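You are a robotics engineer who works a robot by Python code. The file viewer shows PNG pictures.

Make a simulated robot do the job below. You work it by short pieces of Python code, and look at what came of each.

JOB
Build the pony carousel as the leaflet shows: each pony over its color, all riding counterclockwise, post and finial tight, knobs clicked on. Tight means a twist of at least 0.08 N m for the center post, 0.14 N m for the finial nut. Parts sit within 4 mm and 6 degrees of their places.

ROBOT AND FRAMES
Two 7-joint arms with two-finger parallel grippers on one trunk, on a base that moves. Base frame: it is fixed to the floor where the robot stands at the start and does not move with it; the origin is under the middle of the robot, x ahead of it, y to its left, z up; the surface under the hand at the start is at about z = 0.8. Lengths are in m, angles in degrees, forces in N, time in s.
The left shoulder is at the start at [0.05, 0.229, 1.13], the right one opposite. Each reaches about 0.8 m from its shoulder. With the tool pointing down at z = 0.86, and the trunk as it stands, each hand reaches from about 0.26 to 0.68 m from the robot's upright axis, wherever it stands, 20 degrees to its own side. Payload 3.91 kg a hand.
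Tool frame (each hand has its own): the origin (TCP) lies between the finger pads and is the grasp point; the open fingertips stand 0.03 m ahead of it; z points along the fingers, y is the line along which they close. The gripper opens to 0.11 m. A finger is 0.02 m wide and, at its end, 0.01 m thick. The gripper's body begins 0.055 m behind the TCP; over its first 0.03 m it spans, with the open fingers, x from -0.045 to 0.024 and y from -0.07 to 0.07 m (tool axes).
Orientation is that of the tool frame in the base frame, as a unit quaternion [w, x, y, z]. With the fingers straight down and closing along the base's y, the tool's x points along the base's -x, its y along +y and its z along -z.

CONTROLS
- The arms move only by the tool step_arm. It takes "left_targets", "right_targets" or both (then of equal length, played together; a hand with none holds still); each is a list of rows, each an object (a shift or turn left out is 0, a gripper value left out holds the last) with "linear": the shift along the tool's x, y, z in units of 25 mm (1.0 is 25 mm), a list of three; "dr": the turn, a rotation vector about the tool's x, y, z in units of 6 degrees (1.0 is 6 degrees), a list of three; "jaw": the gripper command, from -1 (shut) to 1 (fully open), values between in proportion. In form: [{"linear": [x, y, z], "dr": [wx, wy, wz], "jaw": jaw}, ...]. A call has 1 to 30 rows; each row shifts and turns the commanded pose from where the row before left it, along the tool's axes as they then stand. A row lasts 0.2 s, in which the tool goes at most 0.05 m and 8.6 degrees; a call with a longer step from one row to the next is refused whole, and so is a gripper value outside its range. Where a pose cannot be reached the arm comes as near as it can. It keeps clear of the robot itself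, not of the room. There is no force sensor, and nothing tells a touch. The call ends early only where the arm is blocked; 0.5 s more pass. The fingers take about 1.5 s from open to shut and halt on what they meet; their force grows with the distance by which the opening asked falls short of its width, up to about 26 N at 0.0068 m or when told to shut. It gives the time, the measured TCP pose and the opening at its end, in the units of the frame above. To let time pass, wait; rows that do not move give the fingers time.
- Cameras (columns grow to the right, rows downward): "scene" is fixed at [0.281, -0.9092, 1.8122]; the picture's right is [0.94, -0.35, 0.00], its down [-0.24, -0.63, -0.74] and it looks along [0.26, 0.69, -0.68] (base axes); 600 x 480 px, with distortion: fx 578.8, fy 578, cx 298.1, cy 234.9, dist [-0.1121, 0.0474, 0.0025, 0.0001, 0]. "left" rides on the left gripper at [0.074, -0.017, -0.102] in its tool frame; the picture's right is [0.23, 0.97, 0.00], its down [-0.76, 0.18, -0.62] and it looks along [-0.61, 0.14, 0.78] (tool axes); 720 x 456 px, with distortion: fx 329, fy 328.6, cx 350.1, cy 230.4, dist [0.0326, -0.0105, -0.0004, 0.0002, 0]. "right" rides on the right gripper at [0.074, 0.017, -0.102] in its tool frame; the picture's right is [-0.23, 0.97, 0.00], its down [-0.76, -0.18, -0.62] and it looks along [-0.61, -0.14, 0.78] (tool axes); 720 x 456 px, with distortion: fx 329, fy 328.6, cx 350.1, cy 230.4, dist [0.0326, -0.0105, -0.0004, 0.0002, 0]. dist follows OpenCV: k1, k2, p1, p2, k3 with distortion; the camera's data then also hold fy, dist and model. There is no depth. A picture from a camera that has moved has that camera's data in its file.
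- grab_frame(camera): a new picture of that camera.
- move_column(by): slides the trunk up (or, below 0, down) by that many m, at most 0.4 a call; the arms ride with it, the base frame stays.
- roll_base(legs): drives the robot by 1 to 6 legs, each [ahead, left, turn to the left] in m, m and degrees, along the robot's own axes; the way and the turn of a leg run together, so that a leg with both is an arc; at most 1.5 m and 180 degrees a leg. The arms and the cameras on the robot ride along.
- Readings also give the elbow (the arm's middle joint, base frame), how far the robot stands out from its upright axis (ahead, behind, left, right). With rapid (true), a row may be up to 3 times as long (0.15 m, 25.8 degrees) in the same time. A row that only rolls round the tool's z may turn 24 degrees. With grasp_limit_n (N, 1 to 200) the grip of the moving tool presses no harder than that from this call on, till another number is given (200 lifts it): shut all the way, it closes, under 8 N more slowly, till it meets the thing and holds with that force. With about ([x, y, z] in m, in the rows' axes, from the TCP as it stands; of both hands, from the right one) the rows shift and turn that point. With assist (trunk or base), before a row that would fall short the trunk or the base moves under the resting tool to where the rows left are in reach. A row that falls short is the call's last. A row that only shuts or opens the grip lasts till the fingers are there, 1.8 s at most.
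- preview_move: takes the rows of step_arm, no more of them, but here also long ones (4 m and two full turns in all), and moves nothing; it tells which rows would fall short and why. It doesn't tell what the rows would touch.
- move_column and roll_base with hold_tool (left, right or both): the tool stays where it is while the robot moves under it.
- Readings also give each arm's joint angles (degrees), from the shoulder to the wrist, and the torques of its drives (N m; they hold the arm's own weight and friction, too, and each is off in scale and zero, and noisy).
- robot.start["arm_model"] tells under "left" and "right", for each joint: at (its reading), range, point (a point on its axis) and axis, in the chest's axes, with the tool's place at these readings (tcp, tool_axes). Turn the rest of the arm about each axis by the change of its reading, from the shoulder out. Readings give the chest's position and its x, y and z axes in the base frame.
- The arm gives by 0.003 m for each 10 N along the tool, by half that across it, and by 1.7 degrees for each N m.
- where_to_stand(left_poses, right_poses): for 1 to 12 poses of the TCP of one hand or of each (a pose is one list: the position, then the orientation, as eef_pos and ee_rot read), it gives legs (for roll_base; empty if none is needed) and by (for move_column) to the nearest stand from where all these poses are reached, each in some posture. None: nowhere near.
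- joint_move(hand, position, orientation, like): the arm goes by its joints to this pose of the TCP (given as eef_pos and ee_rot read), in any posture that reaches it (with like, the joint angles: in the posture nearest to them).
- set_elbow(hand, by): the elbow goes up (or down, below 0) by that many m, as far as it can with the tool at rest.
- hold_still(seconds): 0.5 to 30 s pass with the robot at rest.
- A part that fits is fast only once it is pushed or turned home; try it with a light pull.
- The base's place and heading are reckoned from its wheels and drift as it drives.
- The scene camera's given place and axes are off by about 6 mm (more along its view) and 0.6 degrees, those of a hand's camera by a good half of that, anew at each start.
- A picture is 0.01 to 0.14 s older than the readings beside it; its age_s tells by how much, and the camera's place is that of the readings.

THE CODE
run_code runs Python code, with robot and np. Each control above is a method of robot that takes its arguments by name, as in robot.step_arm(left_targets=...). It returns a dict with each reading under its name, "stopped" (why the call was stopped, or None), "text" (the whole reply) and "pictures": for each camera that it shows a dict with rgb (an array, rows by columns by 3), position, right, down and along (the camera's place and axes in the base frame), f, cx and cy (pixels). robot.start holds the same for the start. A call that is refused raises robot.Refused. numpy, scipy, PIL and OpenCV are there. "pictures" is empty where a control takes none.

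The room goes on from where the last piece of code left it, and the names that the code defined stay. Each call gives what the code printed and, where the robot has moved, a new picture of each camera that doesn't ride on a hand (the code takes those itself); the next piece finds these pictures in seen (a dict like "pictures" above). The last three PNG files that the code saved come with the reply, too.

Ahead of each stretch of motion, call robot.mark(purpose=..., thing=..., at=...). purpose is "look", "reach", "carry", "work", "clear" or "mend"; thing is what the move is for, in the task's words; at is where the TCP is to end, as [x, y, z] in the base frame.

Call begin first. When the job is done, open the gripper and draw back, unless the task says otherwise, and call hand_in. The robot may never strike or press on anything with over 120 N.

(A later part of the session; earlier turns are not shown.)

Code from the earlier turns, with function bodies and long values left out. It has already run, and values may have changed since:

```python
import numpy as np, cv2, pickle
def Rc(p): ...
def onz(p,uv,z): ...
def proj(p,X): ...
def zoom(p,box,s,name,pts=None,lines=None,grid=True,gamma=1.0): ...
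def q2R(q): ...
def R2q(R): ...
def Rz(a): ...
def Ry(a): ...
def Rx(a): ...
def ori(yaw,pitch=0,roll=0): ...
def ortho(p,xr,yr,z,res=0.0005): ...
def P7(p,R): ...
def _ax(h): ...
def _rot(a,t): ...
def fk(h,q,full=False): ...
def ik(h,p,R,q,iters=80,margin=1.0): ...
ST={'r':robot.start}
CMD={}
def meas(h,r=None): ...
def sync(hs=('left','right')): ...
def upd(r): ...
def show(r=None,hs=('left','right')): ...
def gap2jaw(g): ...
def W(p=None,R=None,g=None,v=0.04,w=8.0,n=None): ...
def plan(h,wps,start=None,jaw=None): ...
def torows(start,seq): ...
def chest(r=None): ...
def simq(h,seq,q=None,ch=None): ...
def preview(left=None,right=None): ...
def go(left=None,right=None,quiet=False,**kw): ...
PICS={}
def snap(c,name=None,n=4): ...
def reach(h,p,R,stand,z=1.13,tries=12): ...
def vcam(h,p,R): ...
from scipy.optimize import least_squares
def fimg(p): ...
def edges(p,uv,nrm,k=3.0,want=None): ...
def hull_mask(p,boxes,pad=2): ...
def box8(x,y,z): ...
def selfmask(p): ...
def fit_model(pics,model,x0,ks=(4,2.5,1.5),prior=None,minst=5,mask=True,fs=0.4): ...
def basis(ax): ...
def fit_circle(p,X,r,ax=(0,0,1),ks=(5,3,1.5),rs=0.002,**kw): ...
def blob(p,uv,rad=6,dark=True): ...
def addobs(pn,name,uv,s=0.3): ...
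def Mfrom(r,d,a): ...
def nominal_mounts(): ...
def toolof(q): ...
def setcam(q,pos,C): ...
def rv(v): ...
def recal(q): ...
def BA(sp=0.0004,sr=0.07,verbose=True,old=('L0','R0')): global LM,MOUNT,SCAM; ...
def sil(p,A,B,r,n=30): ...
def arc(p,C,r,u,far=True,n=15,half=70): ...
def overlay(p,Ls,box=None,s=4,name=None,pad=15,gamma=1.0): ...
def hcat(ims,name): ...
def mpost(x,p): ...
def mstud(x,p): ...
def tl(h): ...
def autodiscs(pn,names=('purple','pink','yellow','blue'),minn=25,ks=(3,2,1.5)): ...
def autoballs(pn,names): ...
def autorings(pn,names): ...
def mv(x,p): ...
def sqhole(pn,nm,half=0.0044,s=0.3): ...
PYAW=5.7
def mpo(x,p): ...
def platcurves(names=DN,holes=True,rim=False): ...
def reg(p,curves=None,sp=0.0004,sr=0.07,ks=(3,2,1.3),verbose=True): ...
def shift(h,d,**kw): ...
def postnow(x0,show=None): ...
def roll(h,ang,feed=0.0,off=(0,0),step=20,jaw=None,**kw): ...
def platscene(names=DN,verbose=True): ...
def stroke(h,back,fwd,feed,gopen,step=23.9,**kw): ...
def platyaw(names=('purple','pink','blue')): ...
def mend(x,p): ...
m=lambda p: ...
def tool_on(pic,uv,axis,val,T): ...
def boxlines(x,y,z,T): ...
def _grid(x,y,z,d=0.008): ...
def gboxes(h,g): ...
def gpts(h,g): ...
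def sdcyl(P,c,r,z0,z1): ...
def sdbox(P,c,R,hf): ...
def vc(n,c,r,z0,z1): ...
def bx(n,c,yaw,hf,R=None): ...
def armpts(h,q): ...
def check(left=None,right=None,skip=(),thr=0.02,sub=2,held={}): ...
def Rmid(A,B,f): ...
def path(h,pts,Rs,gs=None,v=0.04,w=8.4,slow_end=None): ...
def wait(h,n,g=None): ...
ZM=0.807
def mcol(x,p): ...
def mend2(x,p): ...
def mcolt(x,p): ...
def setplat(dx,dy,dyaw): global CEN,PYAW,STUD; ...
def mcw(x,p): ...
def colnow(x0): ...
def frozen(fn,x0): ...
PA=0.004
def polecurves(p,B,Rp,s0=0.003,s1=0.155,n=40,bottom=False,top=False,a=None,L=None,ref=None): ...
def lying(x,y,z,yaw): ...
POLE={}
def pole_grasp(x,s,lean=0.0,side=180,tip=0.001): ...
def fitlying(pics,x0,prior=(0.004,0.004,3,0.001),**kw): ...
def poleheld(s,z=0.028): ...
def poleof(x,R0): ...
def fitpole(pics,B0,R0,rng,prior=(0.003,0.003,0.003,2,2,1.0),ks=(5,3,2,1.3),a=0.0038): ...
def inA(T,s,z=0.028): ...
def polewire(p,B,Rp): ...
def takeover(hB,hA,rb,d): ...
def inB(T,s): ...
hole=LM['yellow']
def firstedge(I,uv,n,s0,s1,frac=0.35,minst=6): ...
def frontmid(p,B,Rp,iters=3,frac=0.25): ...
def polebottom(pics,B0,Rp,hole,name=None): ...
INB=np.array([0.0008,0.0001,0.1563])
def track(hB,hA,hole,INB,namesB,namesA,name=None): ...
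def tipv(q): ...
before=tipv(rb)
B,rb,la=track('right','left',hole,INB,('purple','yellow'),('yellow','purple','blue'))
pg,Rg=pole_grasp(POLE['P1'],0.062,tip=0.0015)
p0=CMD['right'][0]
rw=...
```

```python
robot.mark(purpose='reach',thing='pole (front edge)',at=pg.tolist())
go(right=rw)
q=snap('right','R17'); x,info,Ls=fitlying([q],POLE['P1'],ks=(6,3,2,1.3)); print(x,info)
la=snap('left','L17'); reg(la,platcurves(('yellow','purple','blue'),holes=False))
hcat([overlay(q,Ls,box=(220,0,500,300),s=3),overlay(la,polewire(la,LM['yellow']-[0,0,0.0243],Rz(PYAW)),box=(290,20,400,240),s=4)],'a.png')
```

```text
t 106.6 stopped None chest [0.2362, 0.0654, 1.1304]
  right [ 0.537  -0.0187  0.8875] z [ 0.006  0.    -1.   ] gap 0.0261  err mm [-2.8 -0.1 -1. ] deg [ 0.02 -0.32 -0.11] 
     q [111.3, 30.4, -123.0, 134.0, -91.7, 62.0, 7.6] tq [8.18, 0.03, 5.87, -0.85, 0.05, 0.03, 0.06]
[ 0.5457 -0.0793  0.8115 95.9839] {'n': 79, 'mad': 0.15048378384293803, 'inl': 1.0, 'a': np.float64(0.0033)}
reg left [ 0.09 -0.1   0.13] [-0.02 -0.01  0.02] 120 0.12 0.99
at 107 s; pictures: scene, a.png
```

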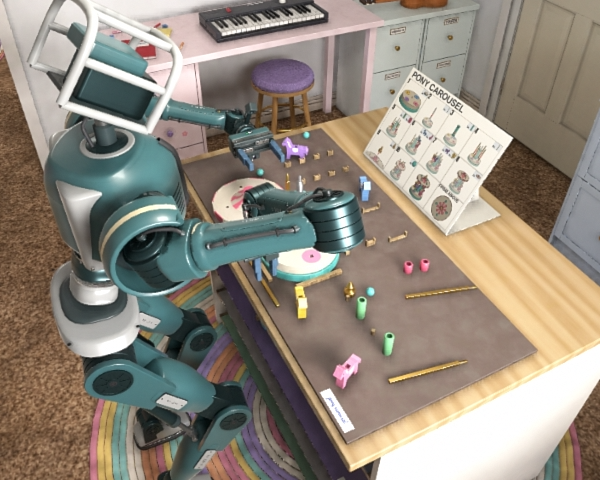

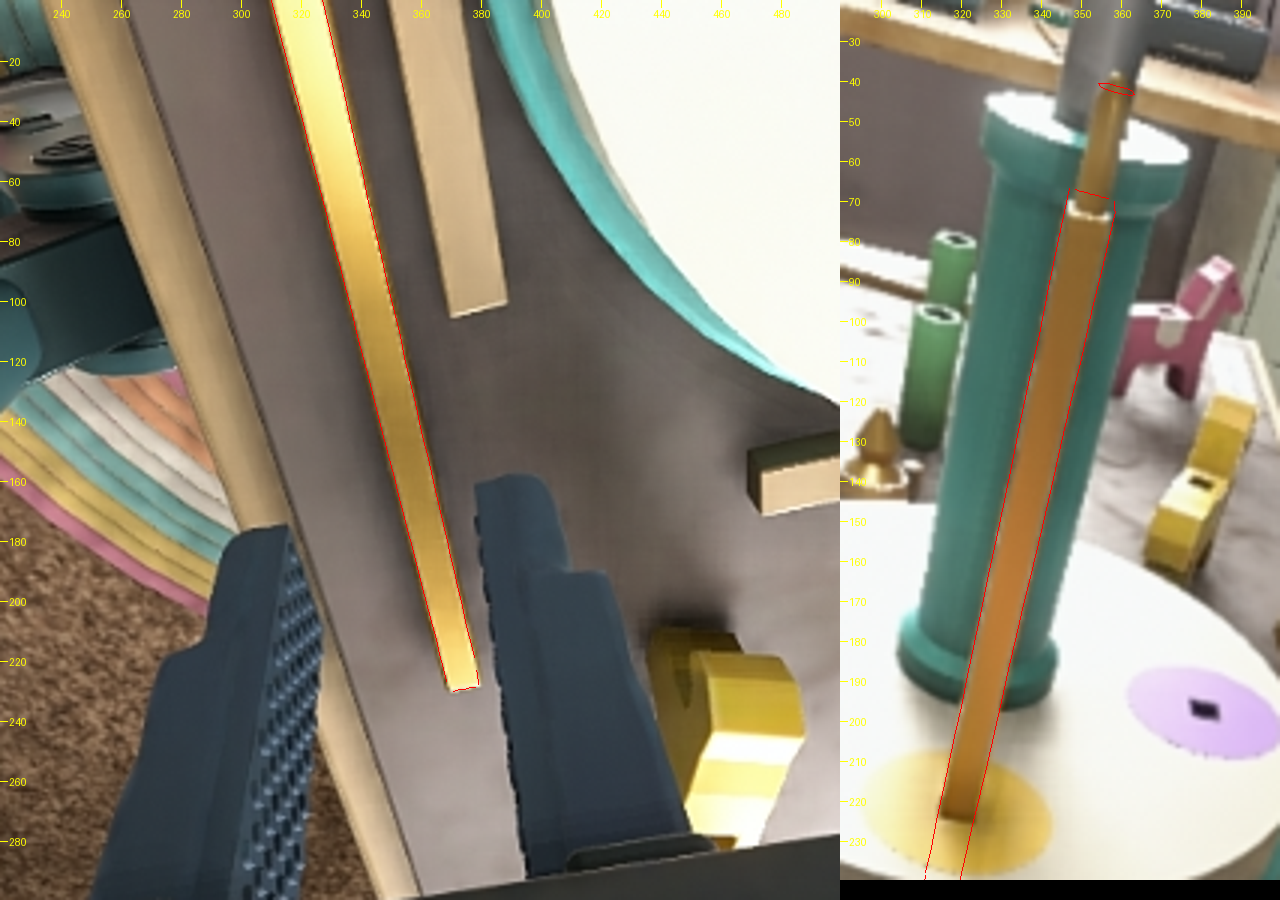

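```python
PL=0.158; POLE['P1']=x; print('rail end',onz(q,(369.5,105.5),0.819))
def descend_pole(h,nm,q,s,lean=0,side=180):
    CMD[h]=q['T']; pg,Rg=pole_grasp(POLE[nm],s,lean,side,tip=0.0015)
    go(**{h:[W(pg-Rg[:,2]*0.015,Rg,g=0.024,v=0.02),W(pg,Rg,v=0.008)]},quiet=True)
    q=snap(h); p,R=q['T']; tips=p[2]+0.03*R[2,2]-0.01*abs(R[2,0])-ZM
    x,info,Ls=fitlying([q],POLE[nm],ks=(5,2,1.3)); B,Rp=lying(*x); d=R.T@(B+Rp[:,2]*s-p); print('tips above mat mm %.1f'%(tips*1e3),x,info,'pole in tool',d,R.T@Rp[:,2])
    return q,d,tips,Ls
def pinch(h,q,d,tips):
    CMD[h]=q['T']; p,R=q['T']
    go(**{h:[W(p+R[:,1]*d[1]*0.7-[0,0,np.clip(tips-0.001,0,0.004)],R,g=0.014)]},quiet=True); r=go(**{h:[W(g=0.0)]},quiet=True); print('gap',r[h+'_finger_gap'])
q,d,tips,Ls=descend_pole('right','P1',q,0.061)
if tips<0.005 and abs(d[1])<0.005: pinch('right',q,d,tips); sA=0.061-d[0]
```

```text
rail end [0.5499 0.0034 0.819 ]
tips above mat mm 2.6 [ 0.5459 -0.0815  0.8115 95.9326] {'n': 69, 'mad': 0.11994433776515567, 'inl': 0.9855072463768116, 'a': np.float64(0.0032)} pole in tool [-0.0016 -0.0001  0.0282] [ 1.      0.0008 -0.0017]
gap 0.0068
at 109 s; pictures: scene
```

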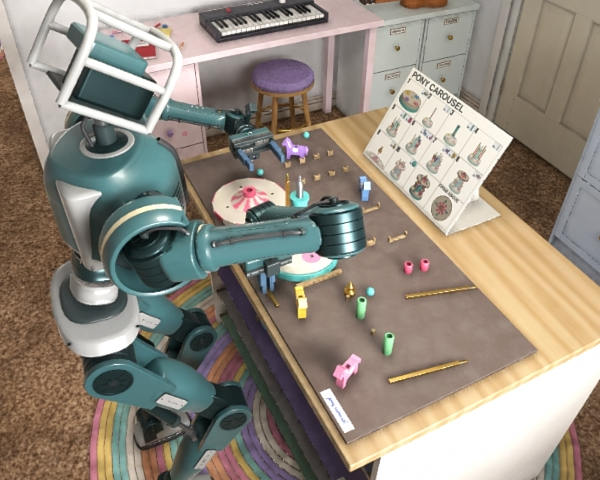

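```python
sA=0.061
H=np.array([0.602,-0.052,0.90]); RA=ori(95.3,90,180); pA=H+[0,0,sA]-RA[:,2]*0.0265
p0=CMD['right'][0]
rw=path('right',[p0+[0,0,0.045],(0.555,-0.045,0.945),pA],[(1,CMD['right'][1]),(0.95,RA)],v=0.03)
tl('left'); RB=ori(95.3); pB=H+[0,0,0.155]
lw=path('left',[(0.62,0.24,1.07),(0.60,0.10,1.14),pB+[0,0,0.08]],[(0.9,RB)],[(0.1,0.04)])
ok=check(lw,rw,held={'right':poleheld(sA)}); print(ok)
for h,w in (('left',lw),('right',rw)): print(robot.preview_move(**{h+'_targets':torows(CMD[h],w)})['text'])
```

```text
left rows 13 ik err 0.0002 q end [117. -11. -83.  71. -65.  99.  -3.] min margin [53. 12. 64. 26. 97. 15. 84.]
right rows 13 ik err 0.0002 q end [  74.   74. -105.  111.    4.   55. -123.] min margin [59. 52. 22.  6. 69. 55. 49.]
  close: {'r:rail2': (0.0083, 0, 'f+t'), 'r:mat': (0.0155, 0, 'f+t'), 'r:yellowpony': (0.019, 11, 'held'), 'l:chest/arm': (0.0315, 12, 'arm5')}
True
every row is in reach
every row is in reach
at 109 s; pictures: scene
```

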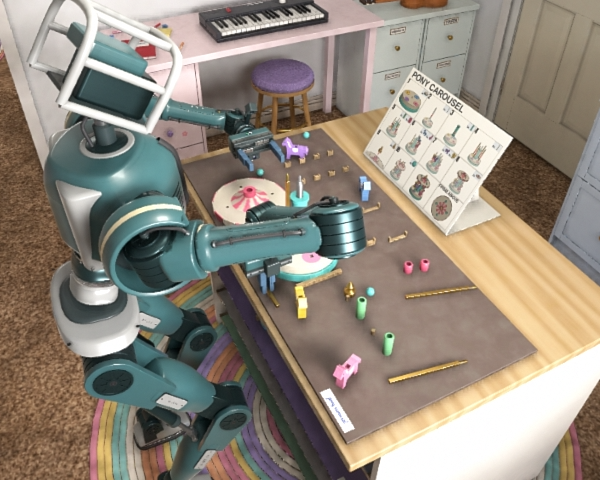

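```python
def meet(hA,hB,sA,RB,name='a.png'):
    """B goes down round the pole that A holds upright; returns its offset in B's tool frame"""
    a=snap(hA); B0,Rp0=inA(a['T'],sA,0.0265); tl(hB); pB=B0+Rp0[:,2]*0.155
    robot.mark(purpose='reach',thing='pole (take it over by its top)',at=pB.tolist())
    go(**{hB:[W(pB+[0,0,0.04],RB,v=0.03),W(pB,RB,g=0.03,v=0.02)]},quiet=True)
    a=snap(hA); b=snap(hB); B0,Rp0=inA(a['T'],sA,0.0265)
    B,Rp,info,Ls=fitpole([a,b],B0,Rp0,{hA:(sA+0.013,sA+0.05,0,0),hB:[(sA+0.02,0.155,0,0)]},prior=(0.002,0.002,0.001,1,1,0.5),ks=(6,3,2,1.3),a=0.0036)
    p,R=b['T']; d=R.T@(B+Rp[:,2]*0.145-p); print(B0,B,info,'in B',d,R.T@Rp[:,2])
    hcat([overlay(a,Ls[0],box=(270,0,450,200),s=3),overlay(b,polewire(b,B,Rp),box=(280,60,420,290),s=3)],name)
    return b,d
robot.mark(purpose='carry',thing='pole for the purple spot',at=pA.tolist())
go(left=lw,right=rw)
b,d=meet('right','left',sA,RB)
```

```text
t 112.6 stopped None chest [0.2364, 0.0654, 1.1304]
  left [ 0.6058 -0.0527  1.1359] z [ 0.    -0.003 -1.   ] gap 0.0404  err mm [ 3.8 -0.7  0.9] deg [-0.16 -0.01  0.29] 
     q [116.8, -11.6, -83.0, 70.0, -65.4, 99.5, -3.4] tq [12.31, 4.25, 5.16, -2.31, -0.02, 0.06, 0.0]
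  right [ 0.6059 -0.0794  0.9599] z [-0.089  0.996  0.005] gap 0.0067  err mm [ 1.5 -1.  -1.1] deg [ 0.3  -0.27 -0.2 ] 
     q [70.7, 74.7, -101.3, 111.3, 3.5, 54.6, -122.6] tq [5.39, 3.2, 7.2, 1.29, 0.73, 0.37, -0.04]
[ 0.6034 -0.053   0.8978] [ 0.6053 -0.0535  0.8978] {'n': 83, 'mad': 0.7038830940539281, 'inl': 0.4819277108433735} in B [ 0.0058 -0.0021  0.0108] [ 0.0229  0.0254 -0.9994]
at 114 s; pictures: scene, a.png
```

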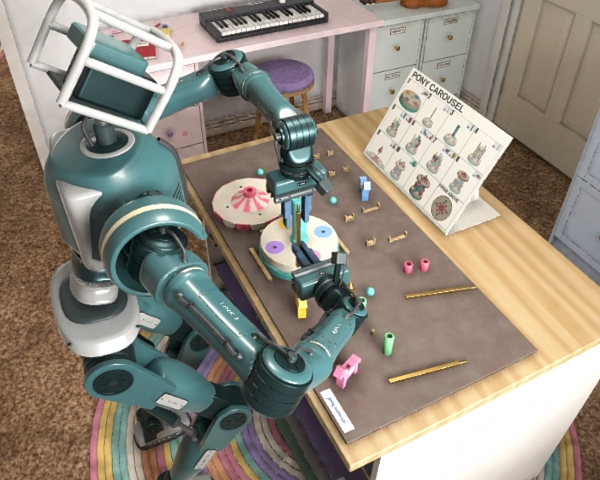

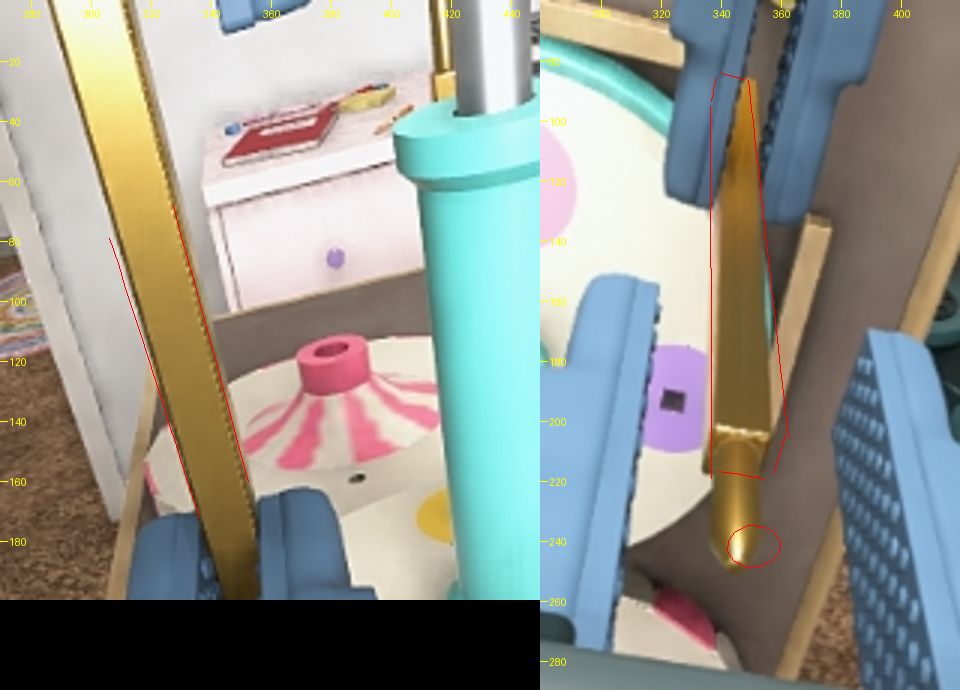

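```python
p,R=b['T']; zb=0.8978
for uv,s in (((344.5,248),0.181),((346.5,203.5),0.158)):
    X=onz(b,uv,zb+s); print(X,R.T@(X-p))
print(p,CMD['left'][0]); a=snap('right'); print(inA(a['T'],sA,0.0265)[0])
zoom(b,(320,75,375,260),6,'a.png')
```

```text
[ 0.6032 -0.0573  1.0788] [ 0.0069 -0.0035 -0.0253]
[ 0.6033 -0.0591  1.0558] [ 0.0086 -0.0034 -0.0023]
[ 0.5992 -0.0509  1.0535] [ 0.603  -0.0534  1.0537]
[ 0.6034 -0.053   0.8978]
at 114 s; pictures: a.png
```

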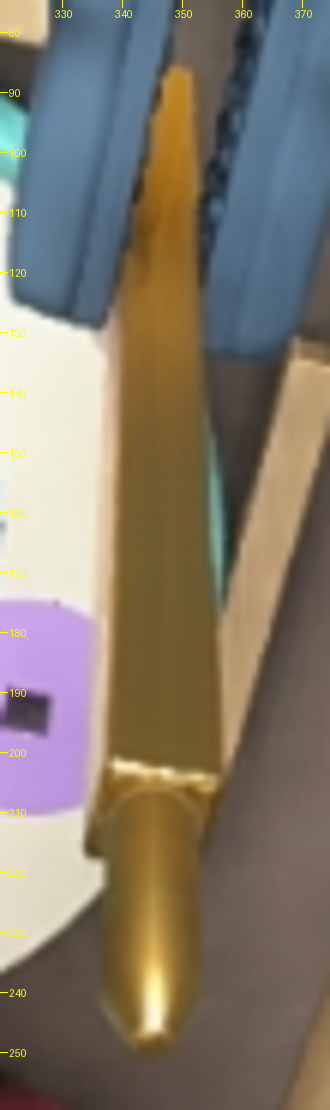

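```python
def takeover(hB,hA,rb,d):
    CMD[hB]=rb['T']; p,R=rb['T']
    go(**{hB:[W(p+R@np.array([d[0]*0.8,d[1]*0.85,0]),R,g=0.018)]},quiet=True); r=go(**{hB:[W(g=0.0)]},quiet=True)
    g=r[hB+'_finger_gap']; print('gap',g); assert 0.005<g<0.0085
    go(**{hA:[W(g=0.075)]},quiet=True)
takeover('left','right',b,(0.005,-0.0035))
b=snap('left','Lh2'); a=snap('right'); p,R=b['T']; B0,Rp0=inB(b['T'],0.156)
m=frontmid(b,B0,Rp0); print(m, proj(b,B0+m[1]*0.004))
zoom(b,(320,75,375,275),5,'a.png',pts=[m[0]])
```

```text
gap 0.0074
(array([349.1322,  93.2769]), array([ 0.089 , -0.996 ,  0.0026]), {'w': 8.18, 'sd': 0.21, 'sb': 0.11}) [350.7939  90.3845]
at 117 s; pictures: scene, a.png
```

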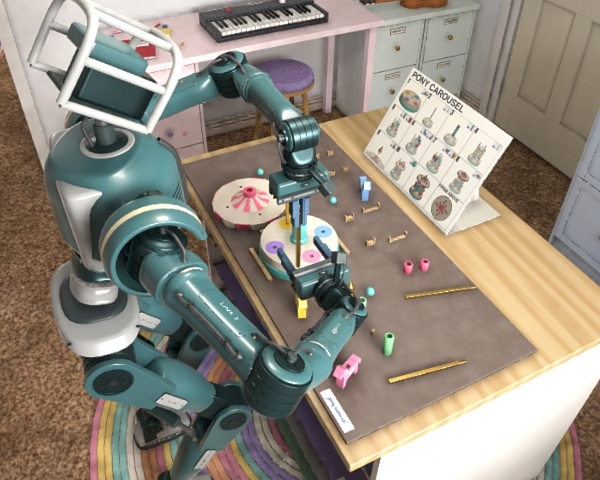

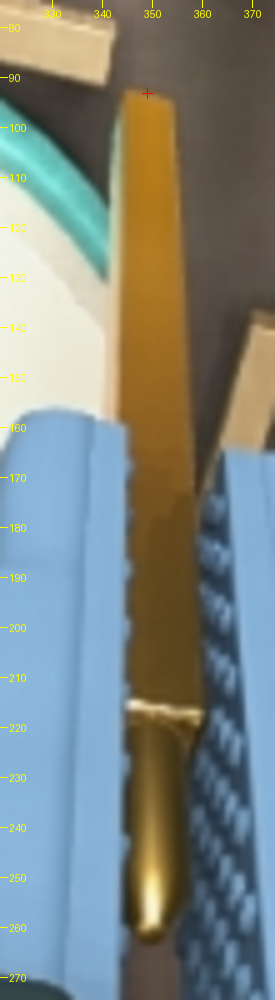

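```python
def carry_pole(hB,hA,color,uvB,RB,namesB,namesA,via=None,hh=0.012):
    hole=LM[color]; tl(hB); tgt=hole+[0,0,hh+0.156]
    robot.mark(purpose='carry',thing='pole for the %s spot'%color,at=tgt.tolist())
    w=path(hB,(via or [])+[(CMD[hB][0]+tgt)/2+[0,0,0.008],tgt] if not via else via+[tgt],[(1.0,RB)],v=0.025)
    assert check(**{hB:w},held={hB:np.c_[np.zeros((20,2)),np.linspace(0,0.156,20)]},skip=('platform',))
    go(**{hB:w},quiet=True)
    return measure_pole(hB,hA,color,uvB,namesB,namesA)
def measure_pole(hB,hA,color,uvB,namesB,namesA):
    hole=LM[color]; a=snap(hA); b=snap(hB); reg(b,platcurves(namesB,holes=False),sp=0.0007,sr=0.1); reg(a,platcurves(namesA,holes=False),sp=0.0007,sr=0.1)
    p,R=b['T']; n=R[:,0]; Rp=inB(b['T'],0)[1]; B0=onz(b,uvB,p[2]-0.156)-n*PA; m=frontmid(a,B0,Rp)
    o=least_squares(lambda B:np.r_[proj(a,B+m[1]*PA)-m[0],proj(b,B+n*PA)-uvB],B0,x_scale=1e-3); B=o.x; INB=R.T@(B-p)
    print('guess',((B0-hole)*1e3).round(1),'rel hole mm',((B-hole)*1e3).round(2),'res',o.fun.round(2),m[2],'in hand',INB,'yaw',round(np.degrees(np.arctan2(R[1,1],R[0,1]))%90,2))
    sq=hole+np.array([[1,1,0],[1,-1,0],[-1,-1,0],[-1,1,0],[1,1,0]])*0.0044@Rz(PYAW).T
    hcat([zoom(q,(u[0]-18,u[1]-18,u[0]+18,u[1]+18),12,None,pts=u,grid=False,lines=[proj(q,sq)]) for q,u in ((a,m[0]),(b,uvB))],'a.png')
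    CMD[hB]=b['T']; return B,INB
uvB=m[0]; RB=ori(PYAW+90); NB=('purple','pink','yellow'); NA=('purple','pink')
B,INB=carry_pole('left','right','purple',uvB,RB,NB,NA)
```

```text
left rows 6 ik err 0.0000 q end [107.  12. -92. 105. -74.  88.   3.] min margin [ 61.  16.  55.  39.  90.  24. 169.]
  close: {}
reg left [-0.43  0.19 -0.13] [0.01 0.04 0.06] 107 0.1 0.93
reg right [-0.04 -0.58 -0.55] [-0.08 -0.01  0.02] 77 0.08 0.99
guess [-0.4  0.8 12.6] rel hole mm [-0.39  0.96 12.12] res [-0.05  0.01 -0.05 -0.01] {'w': 8.07, 'sd': 0.08, 'sb': 0.05} in hand [-0.0024 -0.0007  0.1565] yaw 5.14
at 118 s; pictures: scene, a.png
```

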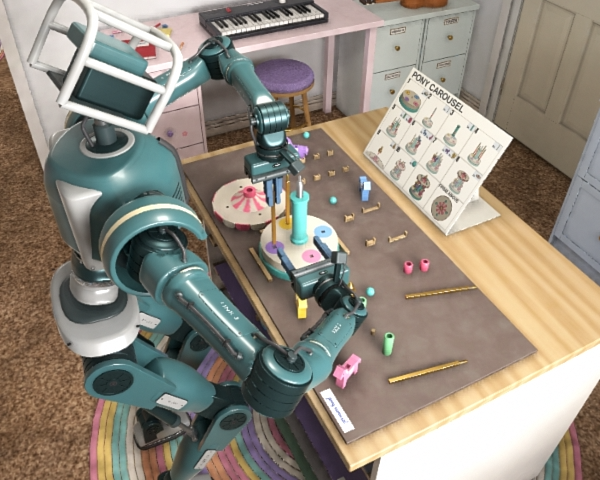

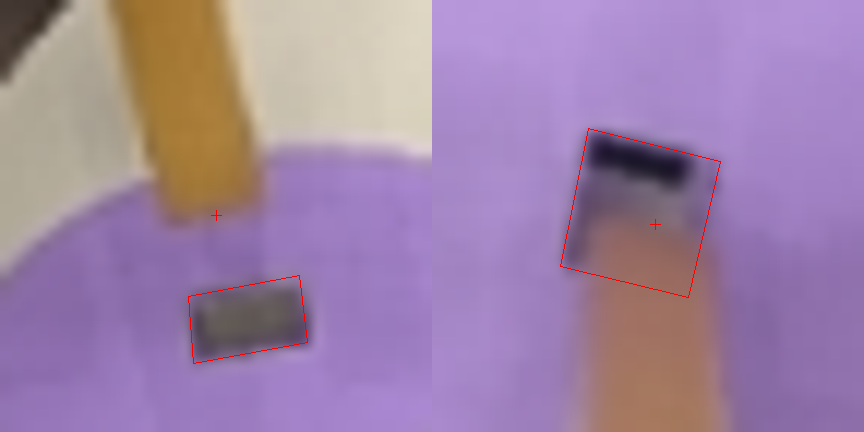

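```python
hole=LM['purple']; e=B-hole
go(left=[shift('left',[-e[0],-e[1],-e[2]+0.0022],v=0.005)],quiet=True)
B,b,a=track('left','right',hole,INB,NB,NA,'a.png')
```

```text
by own camera: rel hole mm [1.16 0.19 1.87] tilt [0.09 0.13]
at 119 s; pictures: scene, a.png
```

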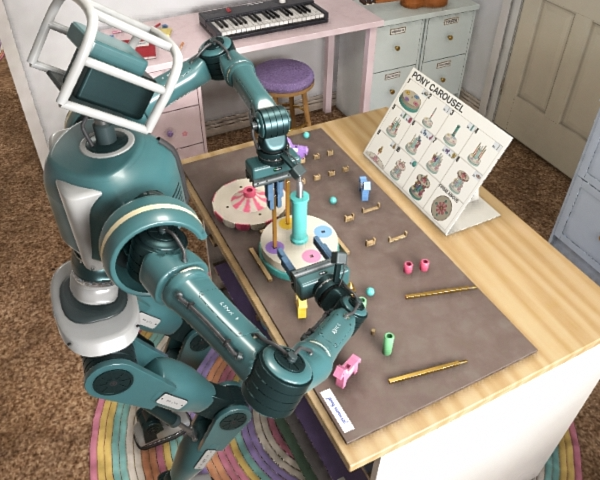

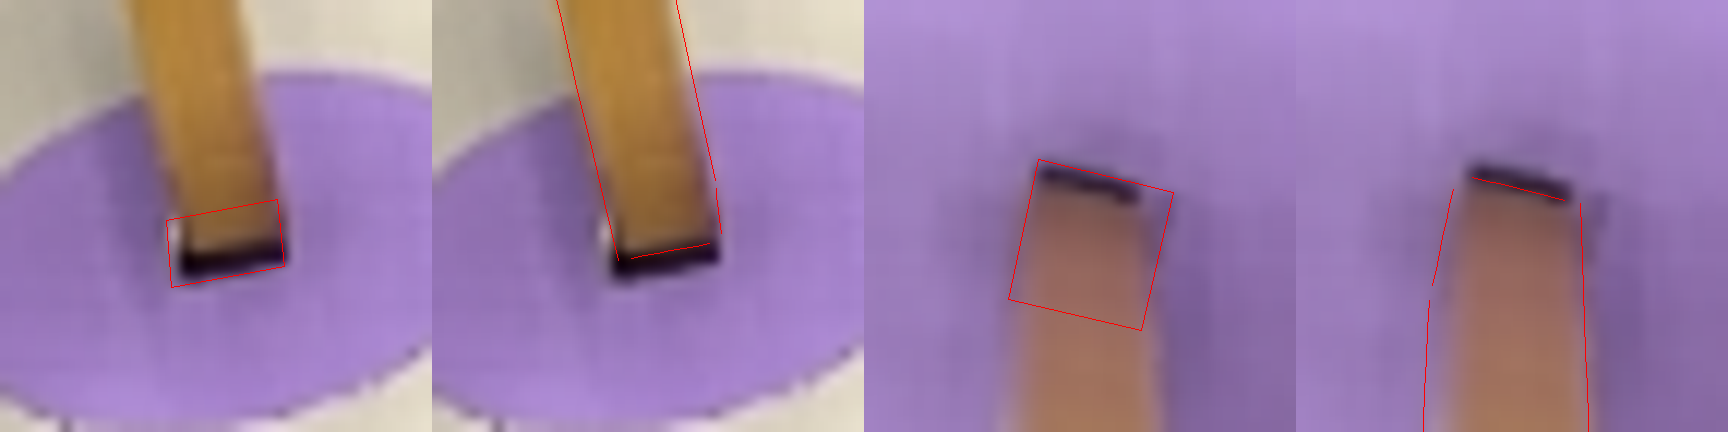

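```python
go(left=[shift('left',[-0.0011,-0.0002,-0.0003])],quiet=True)
B,b,a=track('left','right',hole,INB,NB,NA,'a.png')
```

```text
by own camera: rel hole mm [-0.25  0.5   2.23] tilt [-0.06  0.23]
at 120 s; pictures: scene, a.png
```

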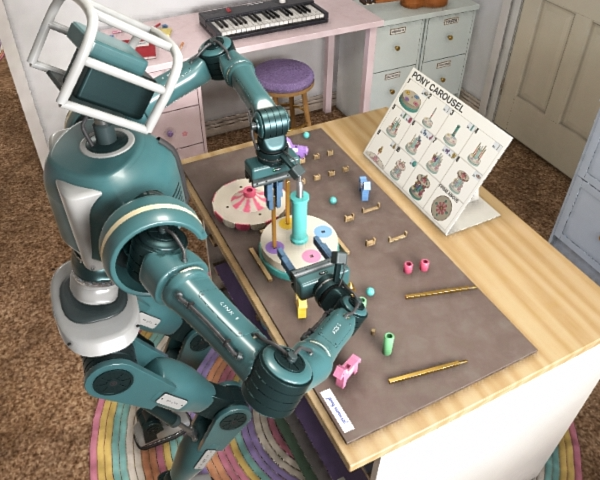

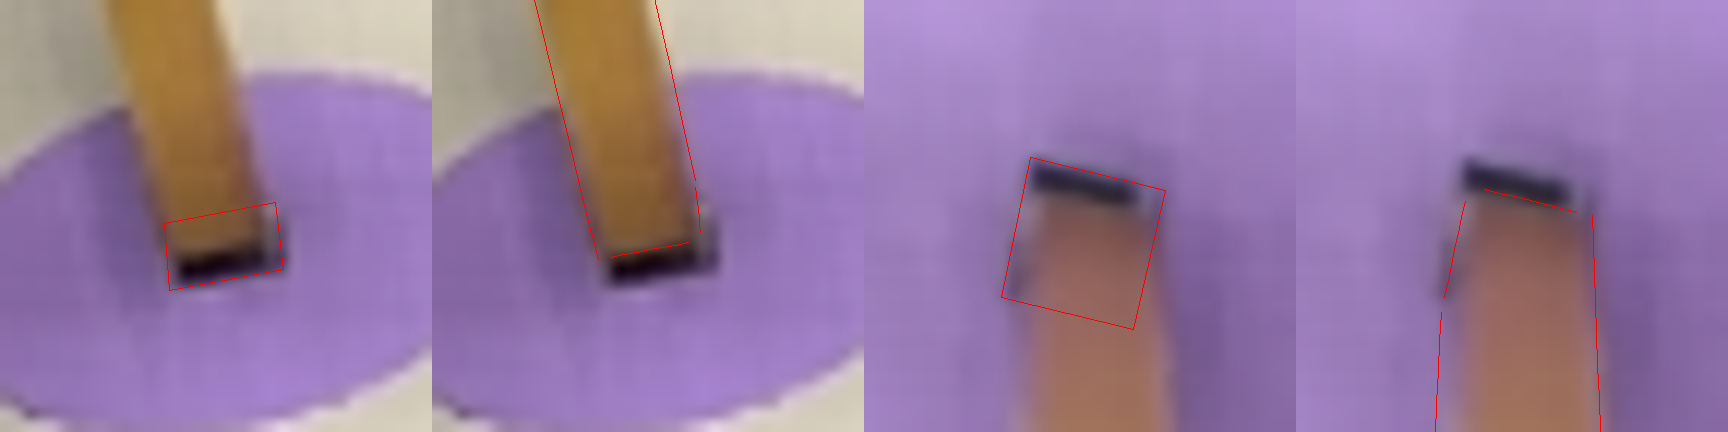

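```python
go(left=[shift('left',[0.0001,-0.0004,-0.0012]),shift('left',[0.0001,-0.0004,-0.0055],v=0.0022)],quiet=True)
B,b,a=track('left','right',hole,INB,NB,NA,'a.png')
```

```text
by own camera: rel hole mm [-0.14 -0.47 -2.67] tilt [-0.14  0.14]
at 121 s; pictures: scene, a.png
```

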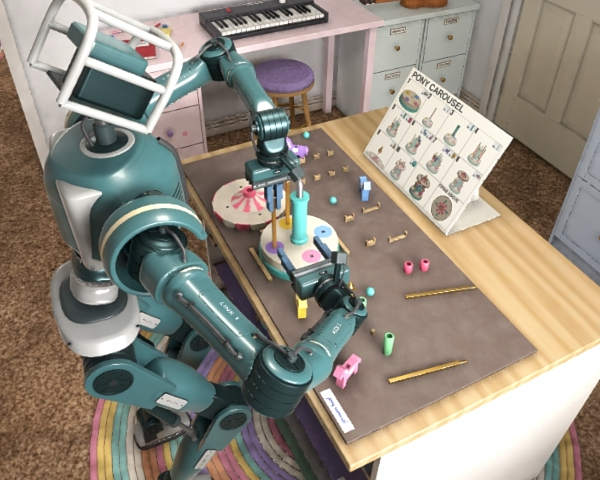

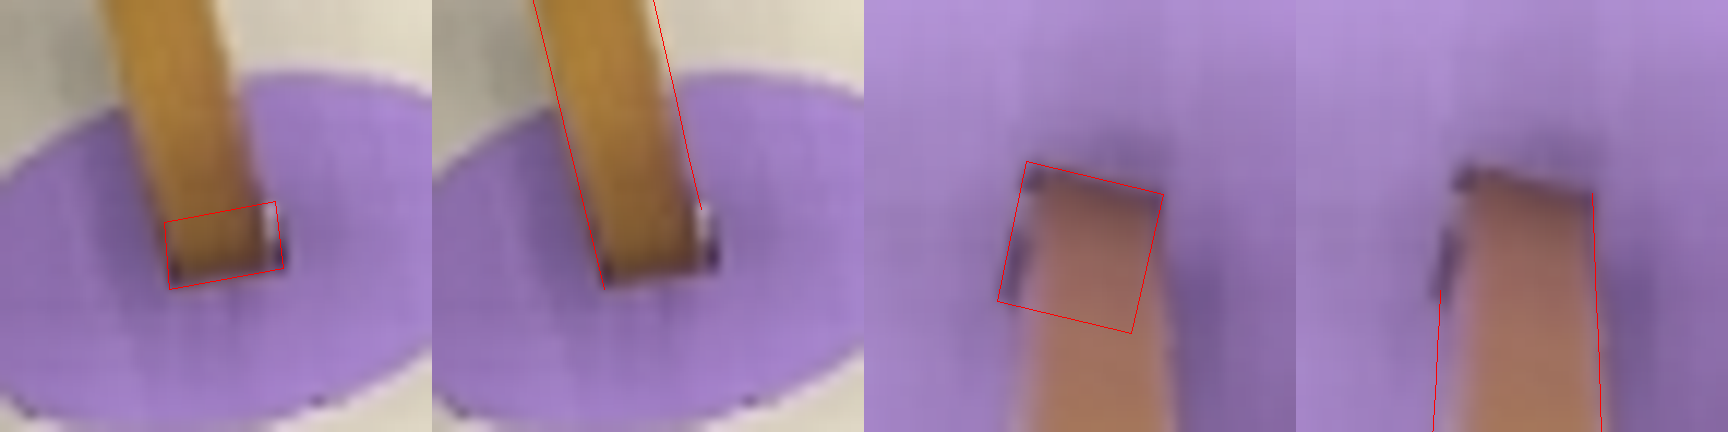

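```python
def seat(hB,hA,color,B,b,INB,NB,NA,topx=0.001):
    hole=LM[color]; p,R=CMD[hB]; tp,tR=b['T']; ax=tR@(np.array([topx,0,0])-INB*[1,0,1]); ax/=np.linalg.norm(ax)
    rot=np.cross(ax,[0,0,1])*0.8; Q=rv(rot); Bc=p+R@INB; dz=-(B[2]-hole[2]+0.0243)
    robot.mark(purpose='work',thing='pole: press it home in the %s hole'%color,at=(p+[0,0,dz]).tolist())
    p1=Bc+Q@(p-Bc); go(**{hB:[W(p1+[0,0,-0.006],Q@R,v=0.004),W(p1+[0,0,dz+0.004],v=0.006),W(p1+[0,0,dz-0.0025],v=0.0035)]})
    B,b,a=track(hB,hA,hole,INB,NB,NA); return B,b,a
B,b,a=seat('left','right','purple',B,b,INB,NB,NA)
hcat([zoom(PICS['Lh2'],(320,195,380,290),4,None),zoom(b,(320,195,380,290),4,None)],'a.png')
```

```text
t 122.0 stopped None chest [0.238, 0.0664, 1.1307]
  left [0.5897 0.0662 0.9848] z [ 0.002 -0.015 -1.   ] gap 0.0073  err mm [2.2 0.1 2.1] deg [ 0.21 -0.11  0.45] 
     q [103.7, 12.7, -95.1, 107.5, -78.0, 83.2, 4.7] tq [10.39, 0.56, 4.23, -0.07, 0.17, 0.2, -0.05]
by own camera: rel hole mm [ -0.11   0.17 -24.6 ] tilt [-0.11  0.85]
at 122 s; pictures: scene, a.png
```

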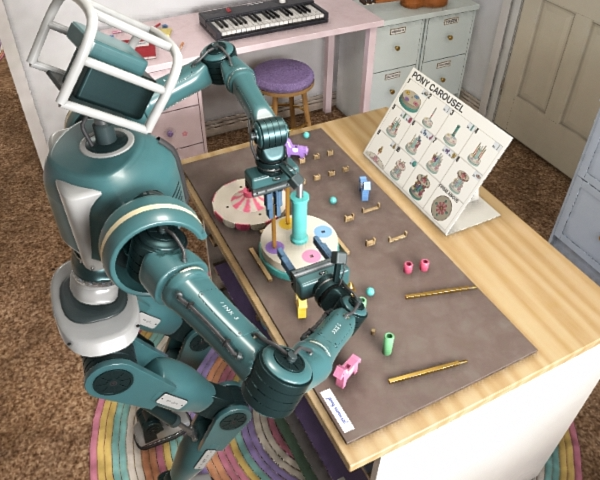

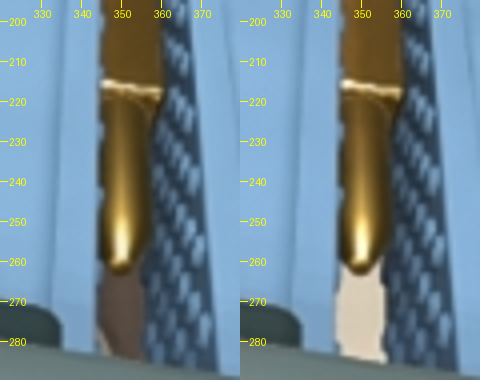

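```python
def release_pole(hB,color):
    vc('pole_'+color,LM[color],0.0057,0.85,1.012)
    robot.mark(purpose='clear',thing='pole on the %s spot'%color,at=(CMD[hB][0]+[0,0,0.08]).tolist())
    go(**{hB:[shift(hB,[0,0,0.002],g=0.03),W(n=2)]},quiet=True); tl('left'); tl('right')
    print('gap',ST['r'][hB+'_finger_gap'])
release_pole('left','purple')
POLE['P2']=np.array([0.8315,-0.1573,0.8115,-10.0])
pg,Rg=pole_grasp(POLE['P2'],0.06,tip=0.0015)
rw=path('right',[(0.70,-0.13,0.965),(0.83,-0.16,0.94),pg+[0,0,0.05]],[(0.9,Rg)],[(0.2,0.028)])
H=np.array([0.70,-0.038,0.90]); RB=ori(85); pB=H+[0,0,0.155]; p0=CMD['left'][0]
lw=path('left',[p0+[0,0,0.07],(0.61,0.025,1.11),pB+[0,0,0.08]],[(1,CMD['left'][1]),(1.0,RB)],[(0.5,0.04)],v=0.025)
ok=check(lw,rw); print(ok)
for h,w in (('left',lw),('right',rw+[(pg,Rg,0)])): print(robot.preview_move(**{h+'_targets':torows(CMD[h],w)})['text'])
```

```text
gap 0.0302
left rows 17 ik err 0.0001 q end [114. -17. -87.  45. -70. 103. -34.] min margin [ 55.   6.  54.  38.  89.  12. 138.]
right rows 17 ik err 0.0001 q end [  97.   21. -128.   40.  -57.   73.   26.] min margin [57. 44. 17. 30. 97. 42. 58.]
  close: {'l:post': (0.0045, 0, 'rail'), 'l:pole_purple': (0.0092, 0, 'f-t'), 'l:column': (0.0124, 0, 'f-'), 'l:chest/arm': (0.0188, 10, 'arm6')}
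True
every row is in reach
every row is in reach
at 123 s; pictures: scene
```

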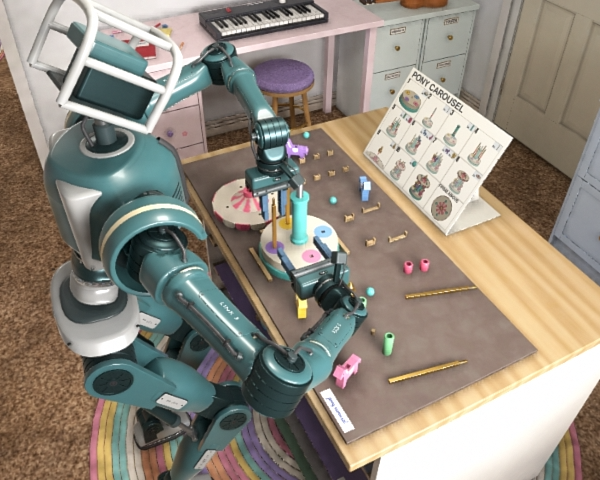

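```python
robot.mark(purpose='reach',thing='pole (far right)',at=pg.tolist())
go(left=lw,right=rw)
q=snap('right','R18'); x,info,Ls=fitlying([q],POLE['P2'],ks=(6,3,2,1.3)); print(x,info)
overlay(q,Ls,box=(150,0,600,300),s=2,name='a.png')
if info['inl']>0.8 and np.abs(x[:2]-POLE['P2'][:2]).max()<0.004:
    POLE['P2']=x; q,d,tips,Ls=descend_pole('right','P2',q,0.06)
    p,R=q['T']; B,Rp=lying(*POLE['P2']); sA=(p-B)@Rp[:,2]; print('sA',sA)
    if tips<0.005 and abs(d[1])<0.005: pinch('right',q,d,tips)
```

```text
t 127.1 stopped None chest [0.2385, 0.0647, 1.1295]
  left [ 0.6984 -0.0388  1.1369] z [ 0.006 -0.003 -1.   ] gap 0.0405  err mm [-1.6 -0.8  1.9] deg [-0.18 -0.32 -0.11] 
     q [114.5, -17.1, -86.7, 45.6, -70.3, 103.0, -33.8] tq [14.4, 3.91, 4.31, -1.7, -0.06, 0.02, 0.04]
  right [ 0.8892 -0.1683  0.8874] z [-0.004  0.002 -1.   ] gap 0.0277  err mm [-1.4 -0.6 -1.1] deg [ 0.13  0.22 -0.21] 
     q [95.5, 22.2, -122.8, 40.2, -62.3, 75.1, 27.2] tq [14.8, -0.82, 5.18, -3.18, 0.13, -0.03, -0.02]
[  0.8325  -0.1563   0.8115 -10.1113] {'n': 78, 'mad': 0.11661749638232877, 'inl': 1.0, 'a': np.float64(0.0035)}
tips above mat mm 1.8 [ 0.834  -0.1569  0.8115 -9.7471] {'n': 72, 'mad': 0.271665053528333, 'inl': 0.7916666666666666, 'a': np.float64(0.0037)} pole in tool [0.001  0.0005 0.0273] [ 1.     -0.005   0.0001]
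sA 0.06057067033423485
gap 0.007
at 130 s; pictures: scene, a.png
```

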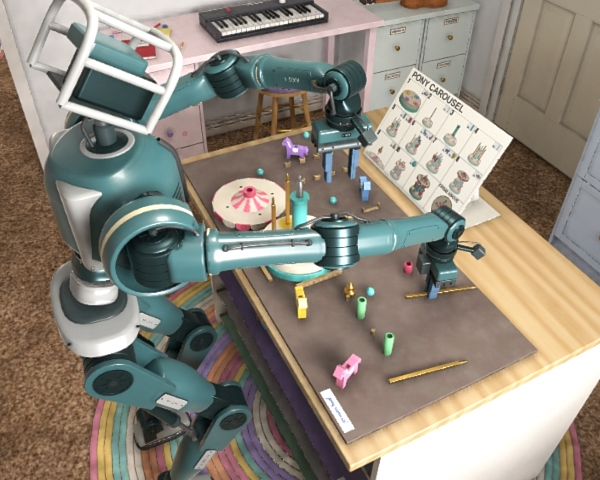

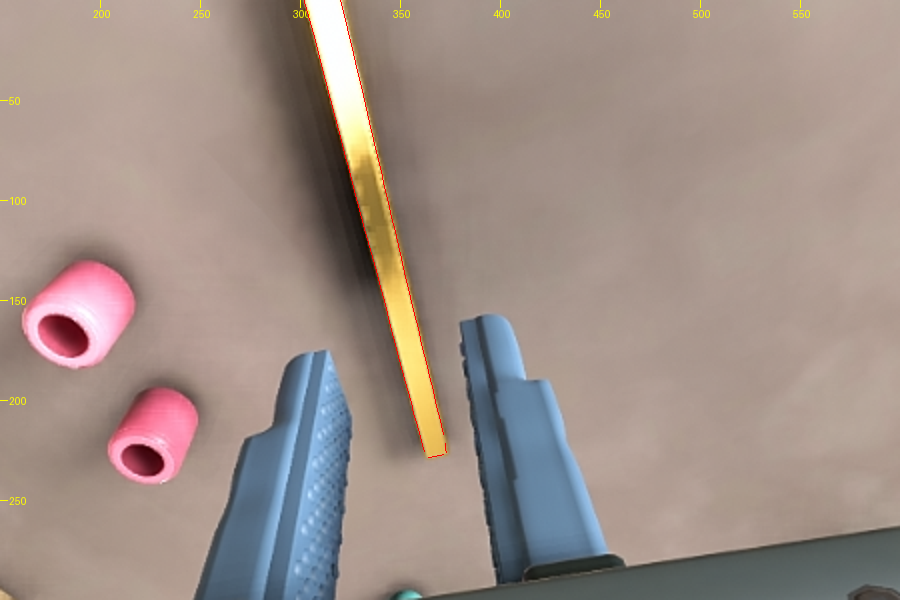

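```python
def meet(hA,hB,sA,RB,name='a.png'):
    """B goes down round the pole that A holds upright; returns its offset in B's tool frame"""
    a=snap(hA); B0,Rp0=inA(a['T'],sA,0.025); tl(hB); pB=B0+Rp0[:,2]*0.155
    robot.mark(purpose='reach',thing='pole (take it over by its top)',at=pB.tolist())
    go(**{hB:[W(pB+[0,0,0.04],RB,v=0.03),W(pB,RB,g=0.03,v=0.02)]},quiet=True)
    a=snap(hA); b=snap(hB); B,Rp=inA(a['T'],sA,0.025)
    p,R=b['T']; d=R.T@(B+Rp[:,2]*0.145-p); print(B,'in B',d,R.T@Rp[:,2])
    overlay(b,polewire(b,B,Rp),box=(290,70,410,290),s=3.5,name=name)
    return b,d
RA=ori(85,90,180); pA=H+[0,0,sA]-RA[:,2]*0.025; p0=CMD['right'][0]
rw=path('right',[p0+[-0.008,0,0.045],(0.80,-0.135,0.945),pA],[(1,CMD['right'][1]),(0.92,RA)],v=0.035)
tl('left'); assert check(right=rw,held={'right':poleheld(sA)},lim=0.004)
assert 'every row' in robot.preview_move(right_targets=torows(CMD['right'],rw))['text']
robot.mark(purpose='carry',thing='pole for the blue spot',at=pA.tolist())
go(right=rw)
b,d=meet('right','left',sA,RB)
```

```text
right rows 17 ik err 0.0001 q end [  49.   64.  -69.  100.   -7.   47. -108.] min margin [66. 45. 24. 39. 94. 42. 64.]
  close: {'r:mat': (0.0179, 0, 'f+t')}
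t 133.9 stopped None chest [0.2385, 0.0647, 1.1299]
  right [ 0.6968 -0.0667  0.9601] z [0.084 0.996 0.   ] gap 0.007  err mm [-1.  -3.8 -0.5] deg [-0.   -0.11  0.19] 
     q [48.9, 64.6, -69.1, 99.8, -7.2, 48.0, -108.4] tq [7.3, 4.55, 7.82, 1.39, 0.9, 0.33, 0.01]
[ 0.6992 -0.0411  0.8999] in B [0.0037 0.0012 0.0076] [ 0.0002 -0.0034 -1.    ]
at 135 s; pictures: scene, a.png
```

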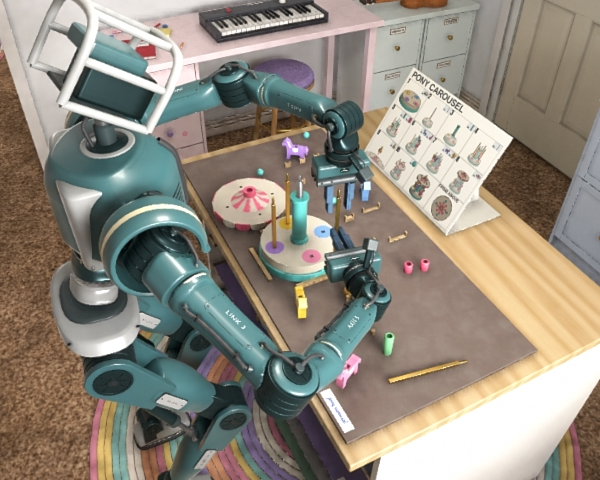

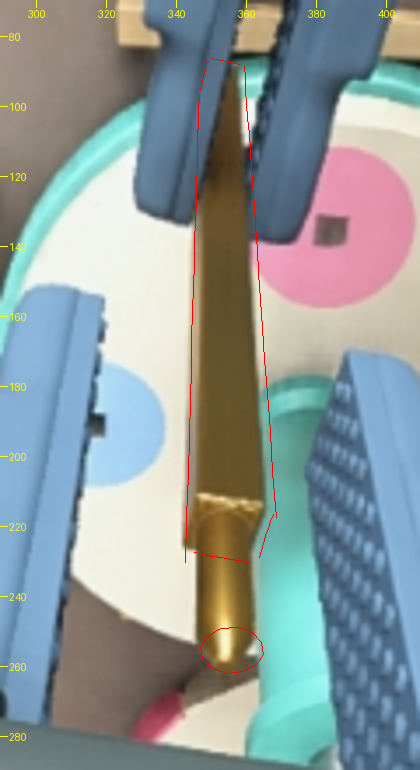

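```python
def takeover(hB,hA,rb,d):
    CMD[hB]=rb['T']; p,R=rb['T']
    go(**{hB:[W(p+R@np.array([d[0]*0.8,d[1]*0.85,(d[2]-0.0105)]),R,g=0.018)]},quiet=True); r=go(**{hB:[W(g=0.0)]},quiet=True)
    g=r[hB+'_finger_gap']; print('gap',g); assert 0.005<g<0.0085
    go(**{hA:[W(g=0.075)]},quiet=True)
    b=snap(hB); B0,Rp0=inB(b['T'],0.156); m=frontmid(b,B0,Rp0); print(m[0],m[2]); zoom(b,(325,75,375,115),10,'b.png',pts=[m[0]]); return b,m[0]
bh,uvB=takeover('left','right',b,(0.0047,0.0008,0.0076))
RB=ori(PYAW+90); NB=('blue','pink','yellow'); NA=('blue','pink')
B,INB=carry_pole('left','right','blue',uvB,RB,NB,NA,via=[np.array([0.715,0.02,1.04])])
```

```text
gap 0.0075
[350.0494  90.8349] {'w': 8.18, 'sd': 0.21, 'sb': 0.52}
left rows 6 ik err 0.0000 q end [104.   7. -94.  76. -76.  91. -21.] min margin [ 64.  13.  53.  57.  88.  21. 144.]
  close: {'l:chest/arm': (0.0361, 0, 'arm5')}
reg left [-0.83  0.08  0.31] [-0.01  0.1  -0.05] 124 0.13 0.97
reg right [-0.14 -0.19 -0.64] [-0.08  0.02  0.02] 90 0.08 1.0
guess [-2.8 -2.6 11.3] rel hole mm [-3.23 -1.89  8.81] res [ 0.33 -0.01  0.25  0.12] {'w': 8.58, 'sd': 0.23, 'sb': 0.31} in hand [-0.0012 -0.0001  0.1585] yaw 5.26
at 139 s; pictures: scene, b.png, a.png
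```

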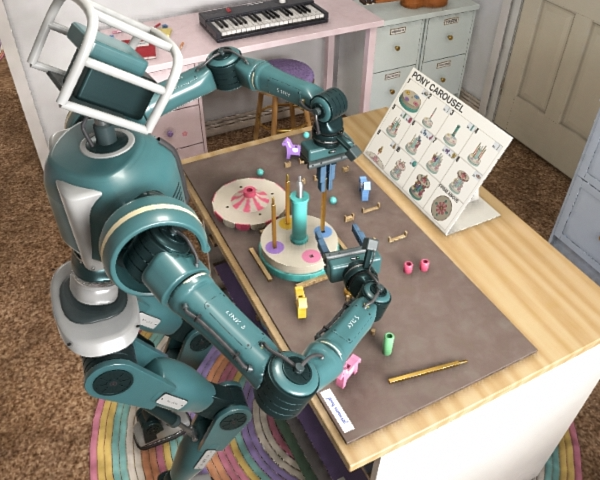

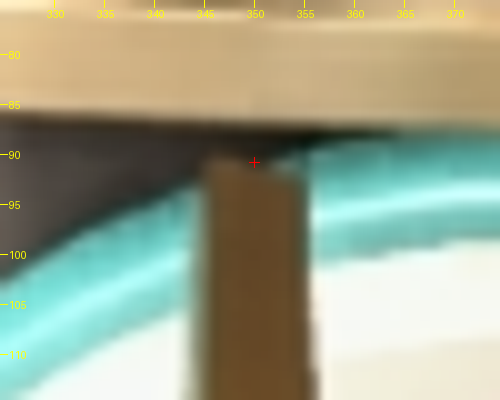

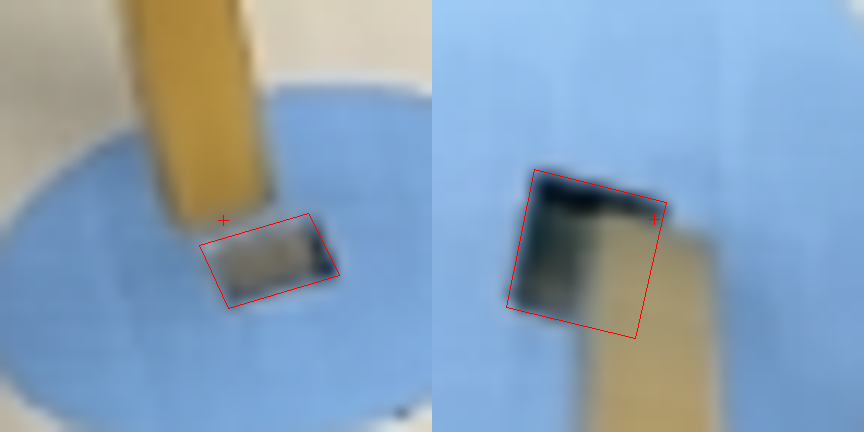

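```python
hole=LM['blue']; INB=INB+[-0.0002,0,0]; e=B-hole+[0,0.0002,0]
go(left=[shift('left',[-e[0],-e[1],-e[2]+0.0024],v=0.004)],quiet=True)
B,b,a=track('left','right',hole,INB,NB,NA,'a.png')
```

```text
by own camera: rel hole mm [0.1  1.02 1.81] tilt [0.27 0.12]
at 140 s; pictures: scene, a.png
```

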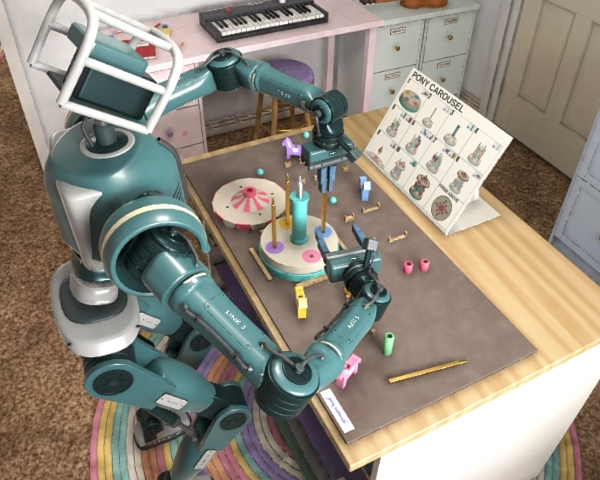

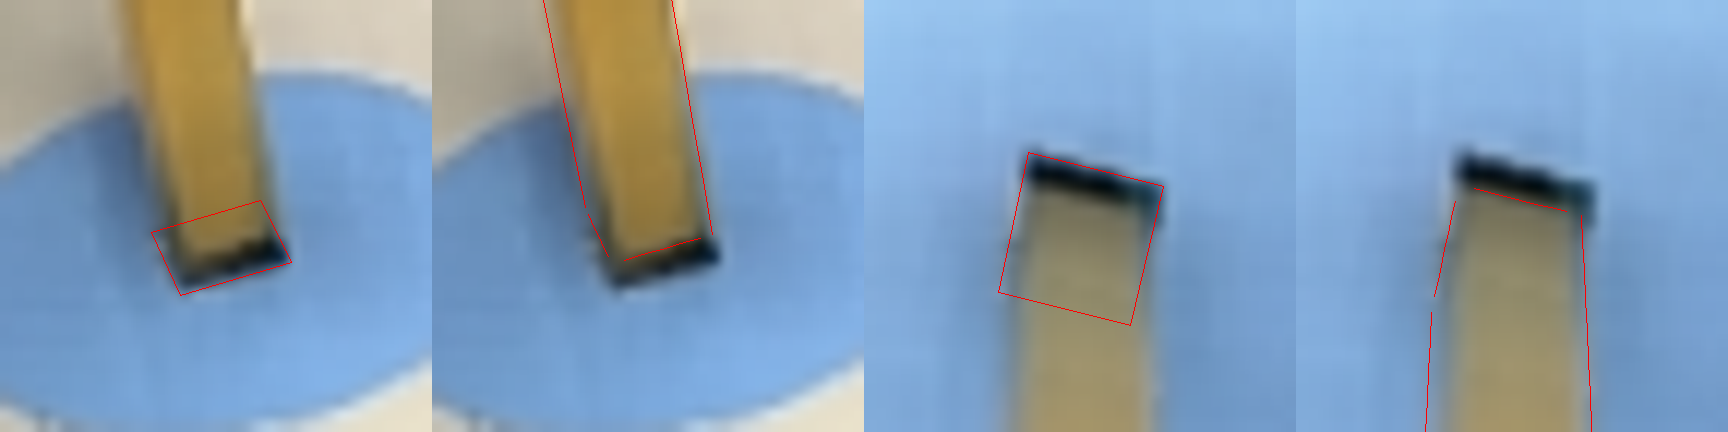

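```python
def nudge_in(hB,hA,hole,B,INB,NB,NA,tol=0.0004):
    for k in range(3):
        e=B-hole
        if np.abs(e[:2]).max()<tol: break
        go(**{hB:[shift(hB,[-e[0]*0.85,-e[1]*0.85,-np.clip(e[2]-0.0013,0,0.01)])]},quiet=True); B,b,a=track(hB,hA,hole,INB,NB,NA)
    e=B-hole
    if np.abs(e[:2]).max()>0.0006: return None
    go(**{hB:[shift(hB,[-e[0]*0.5,-e[1]*0.5,-e[2]-0.0036],v=0.002)]},quiet=True)
    return track(hB,hA,hole,INB,NB,NA,'a.png')
res=nudge_in('left','right',hole,B,INB,NB,NA)
```

```text
by own camera: rel hole mm [-0.31  0.27  1.93] tilt [0.28 0.14]
by own camera: rel hole mm [ 0.18  0.61 -3.71] tilt [0.25 0.18]
at 142 s; pictures: scene, a.png
```

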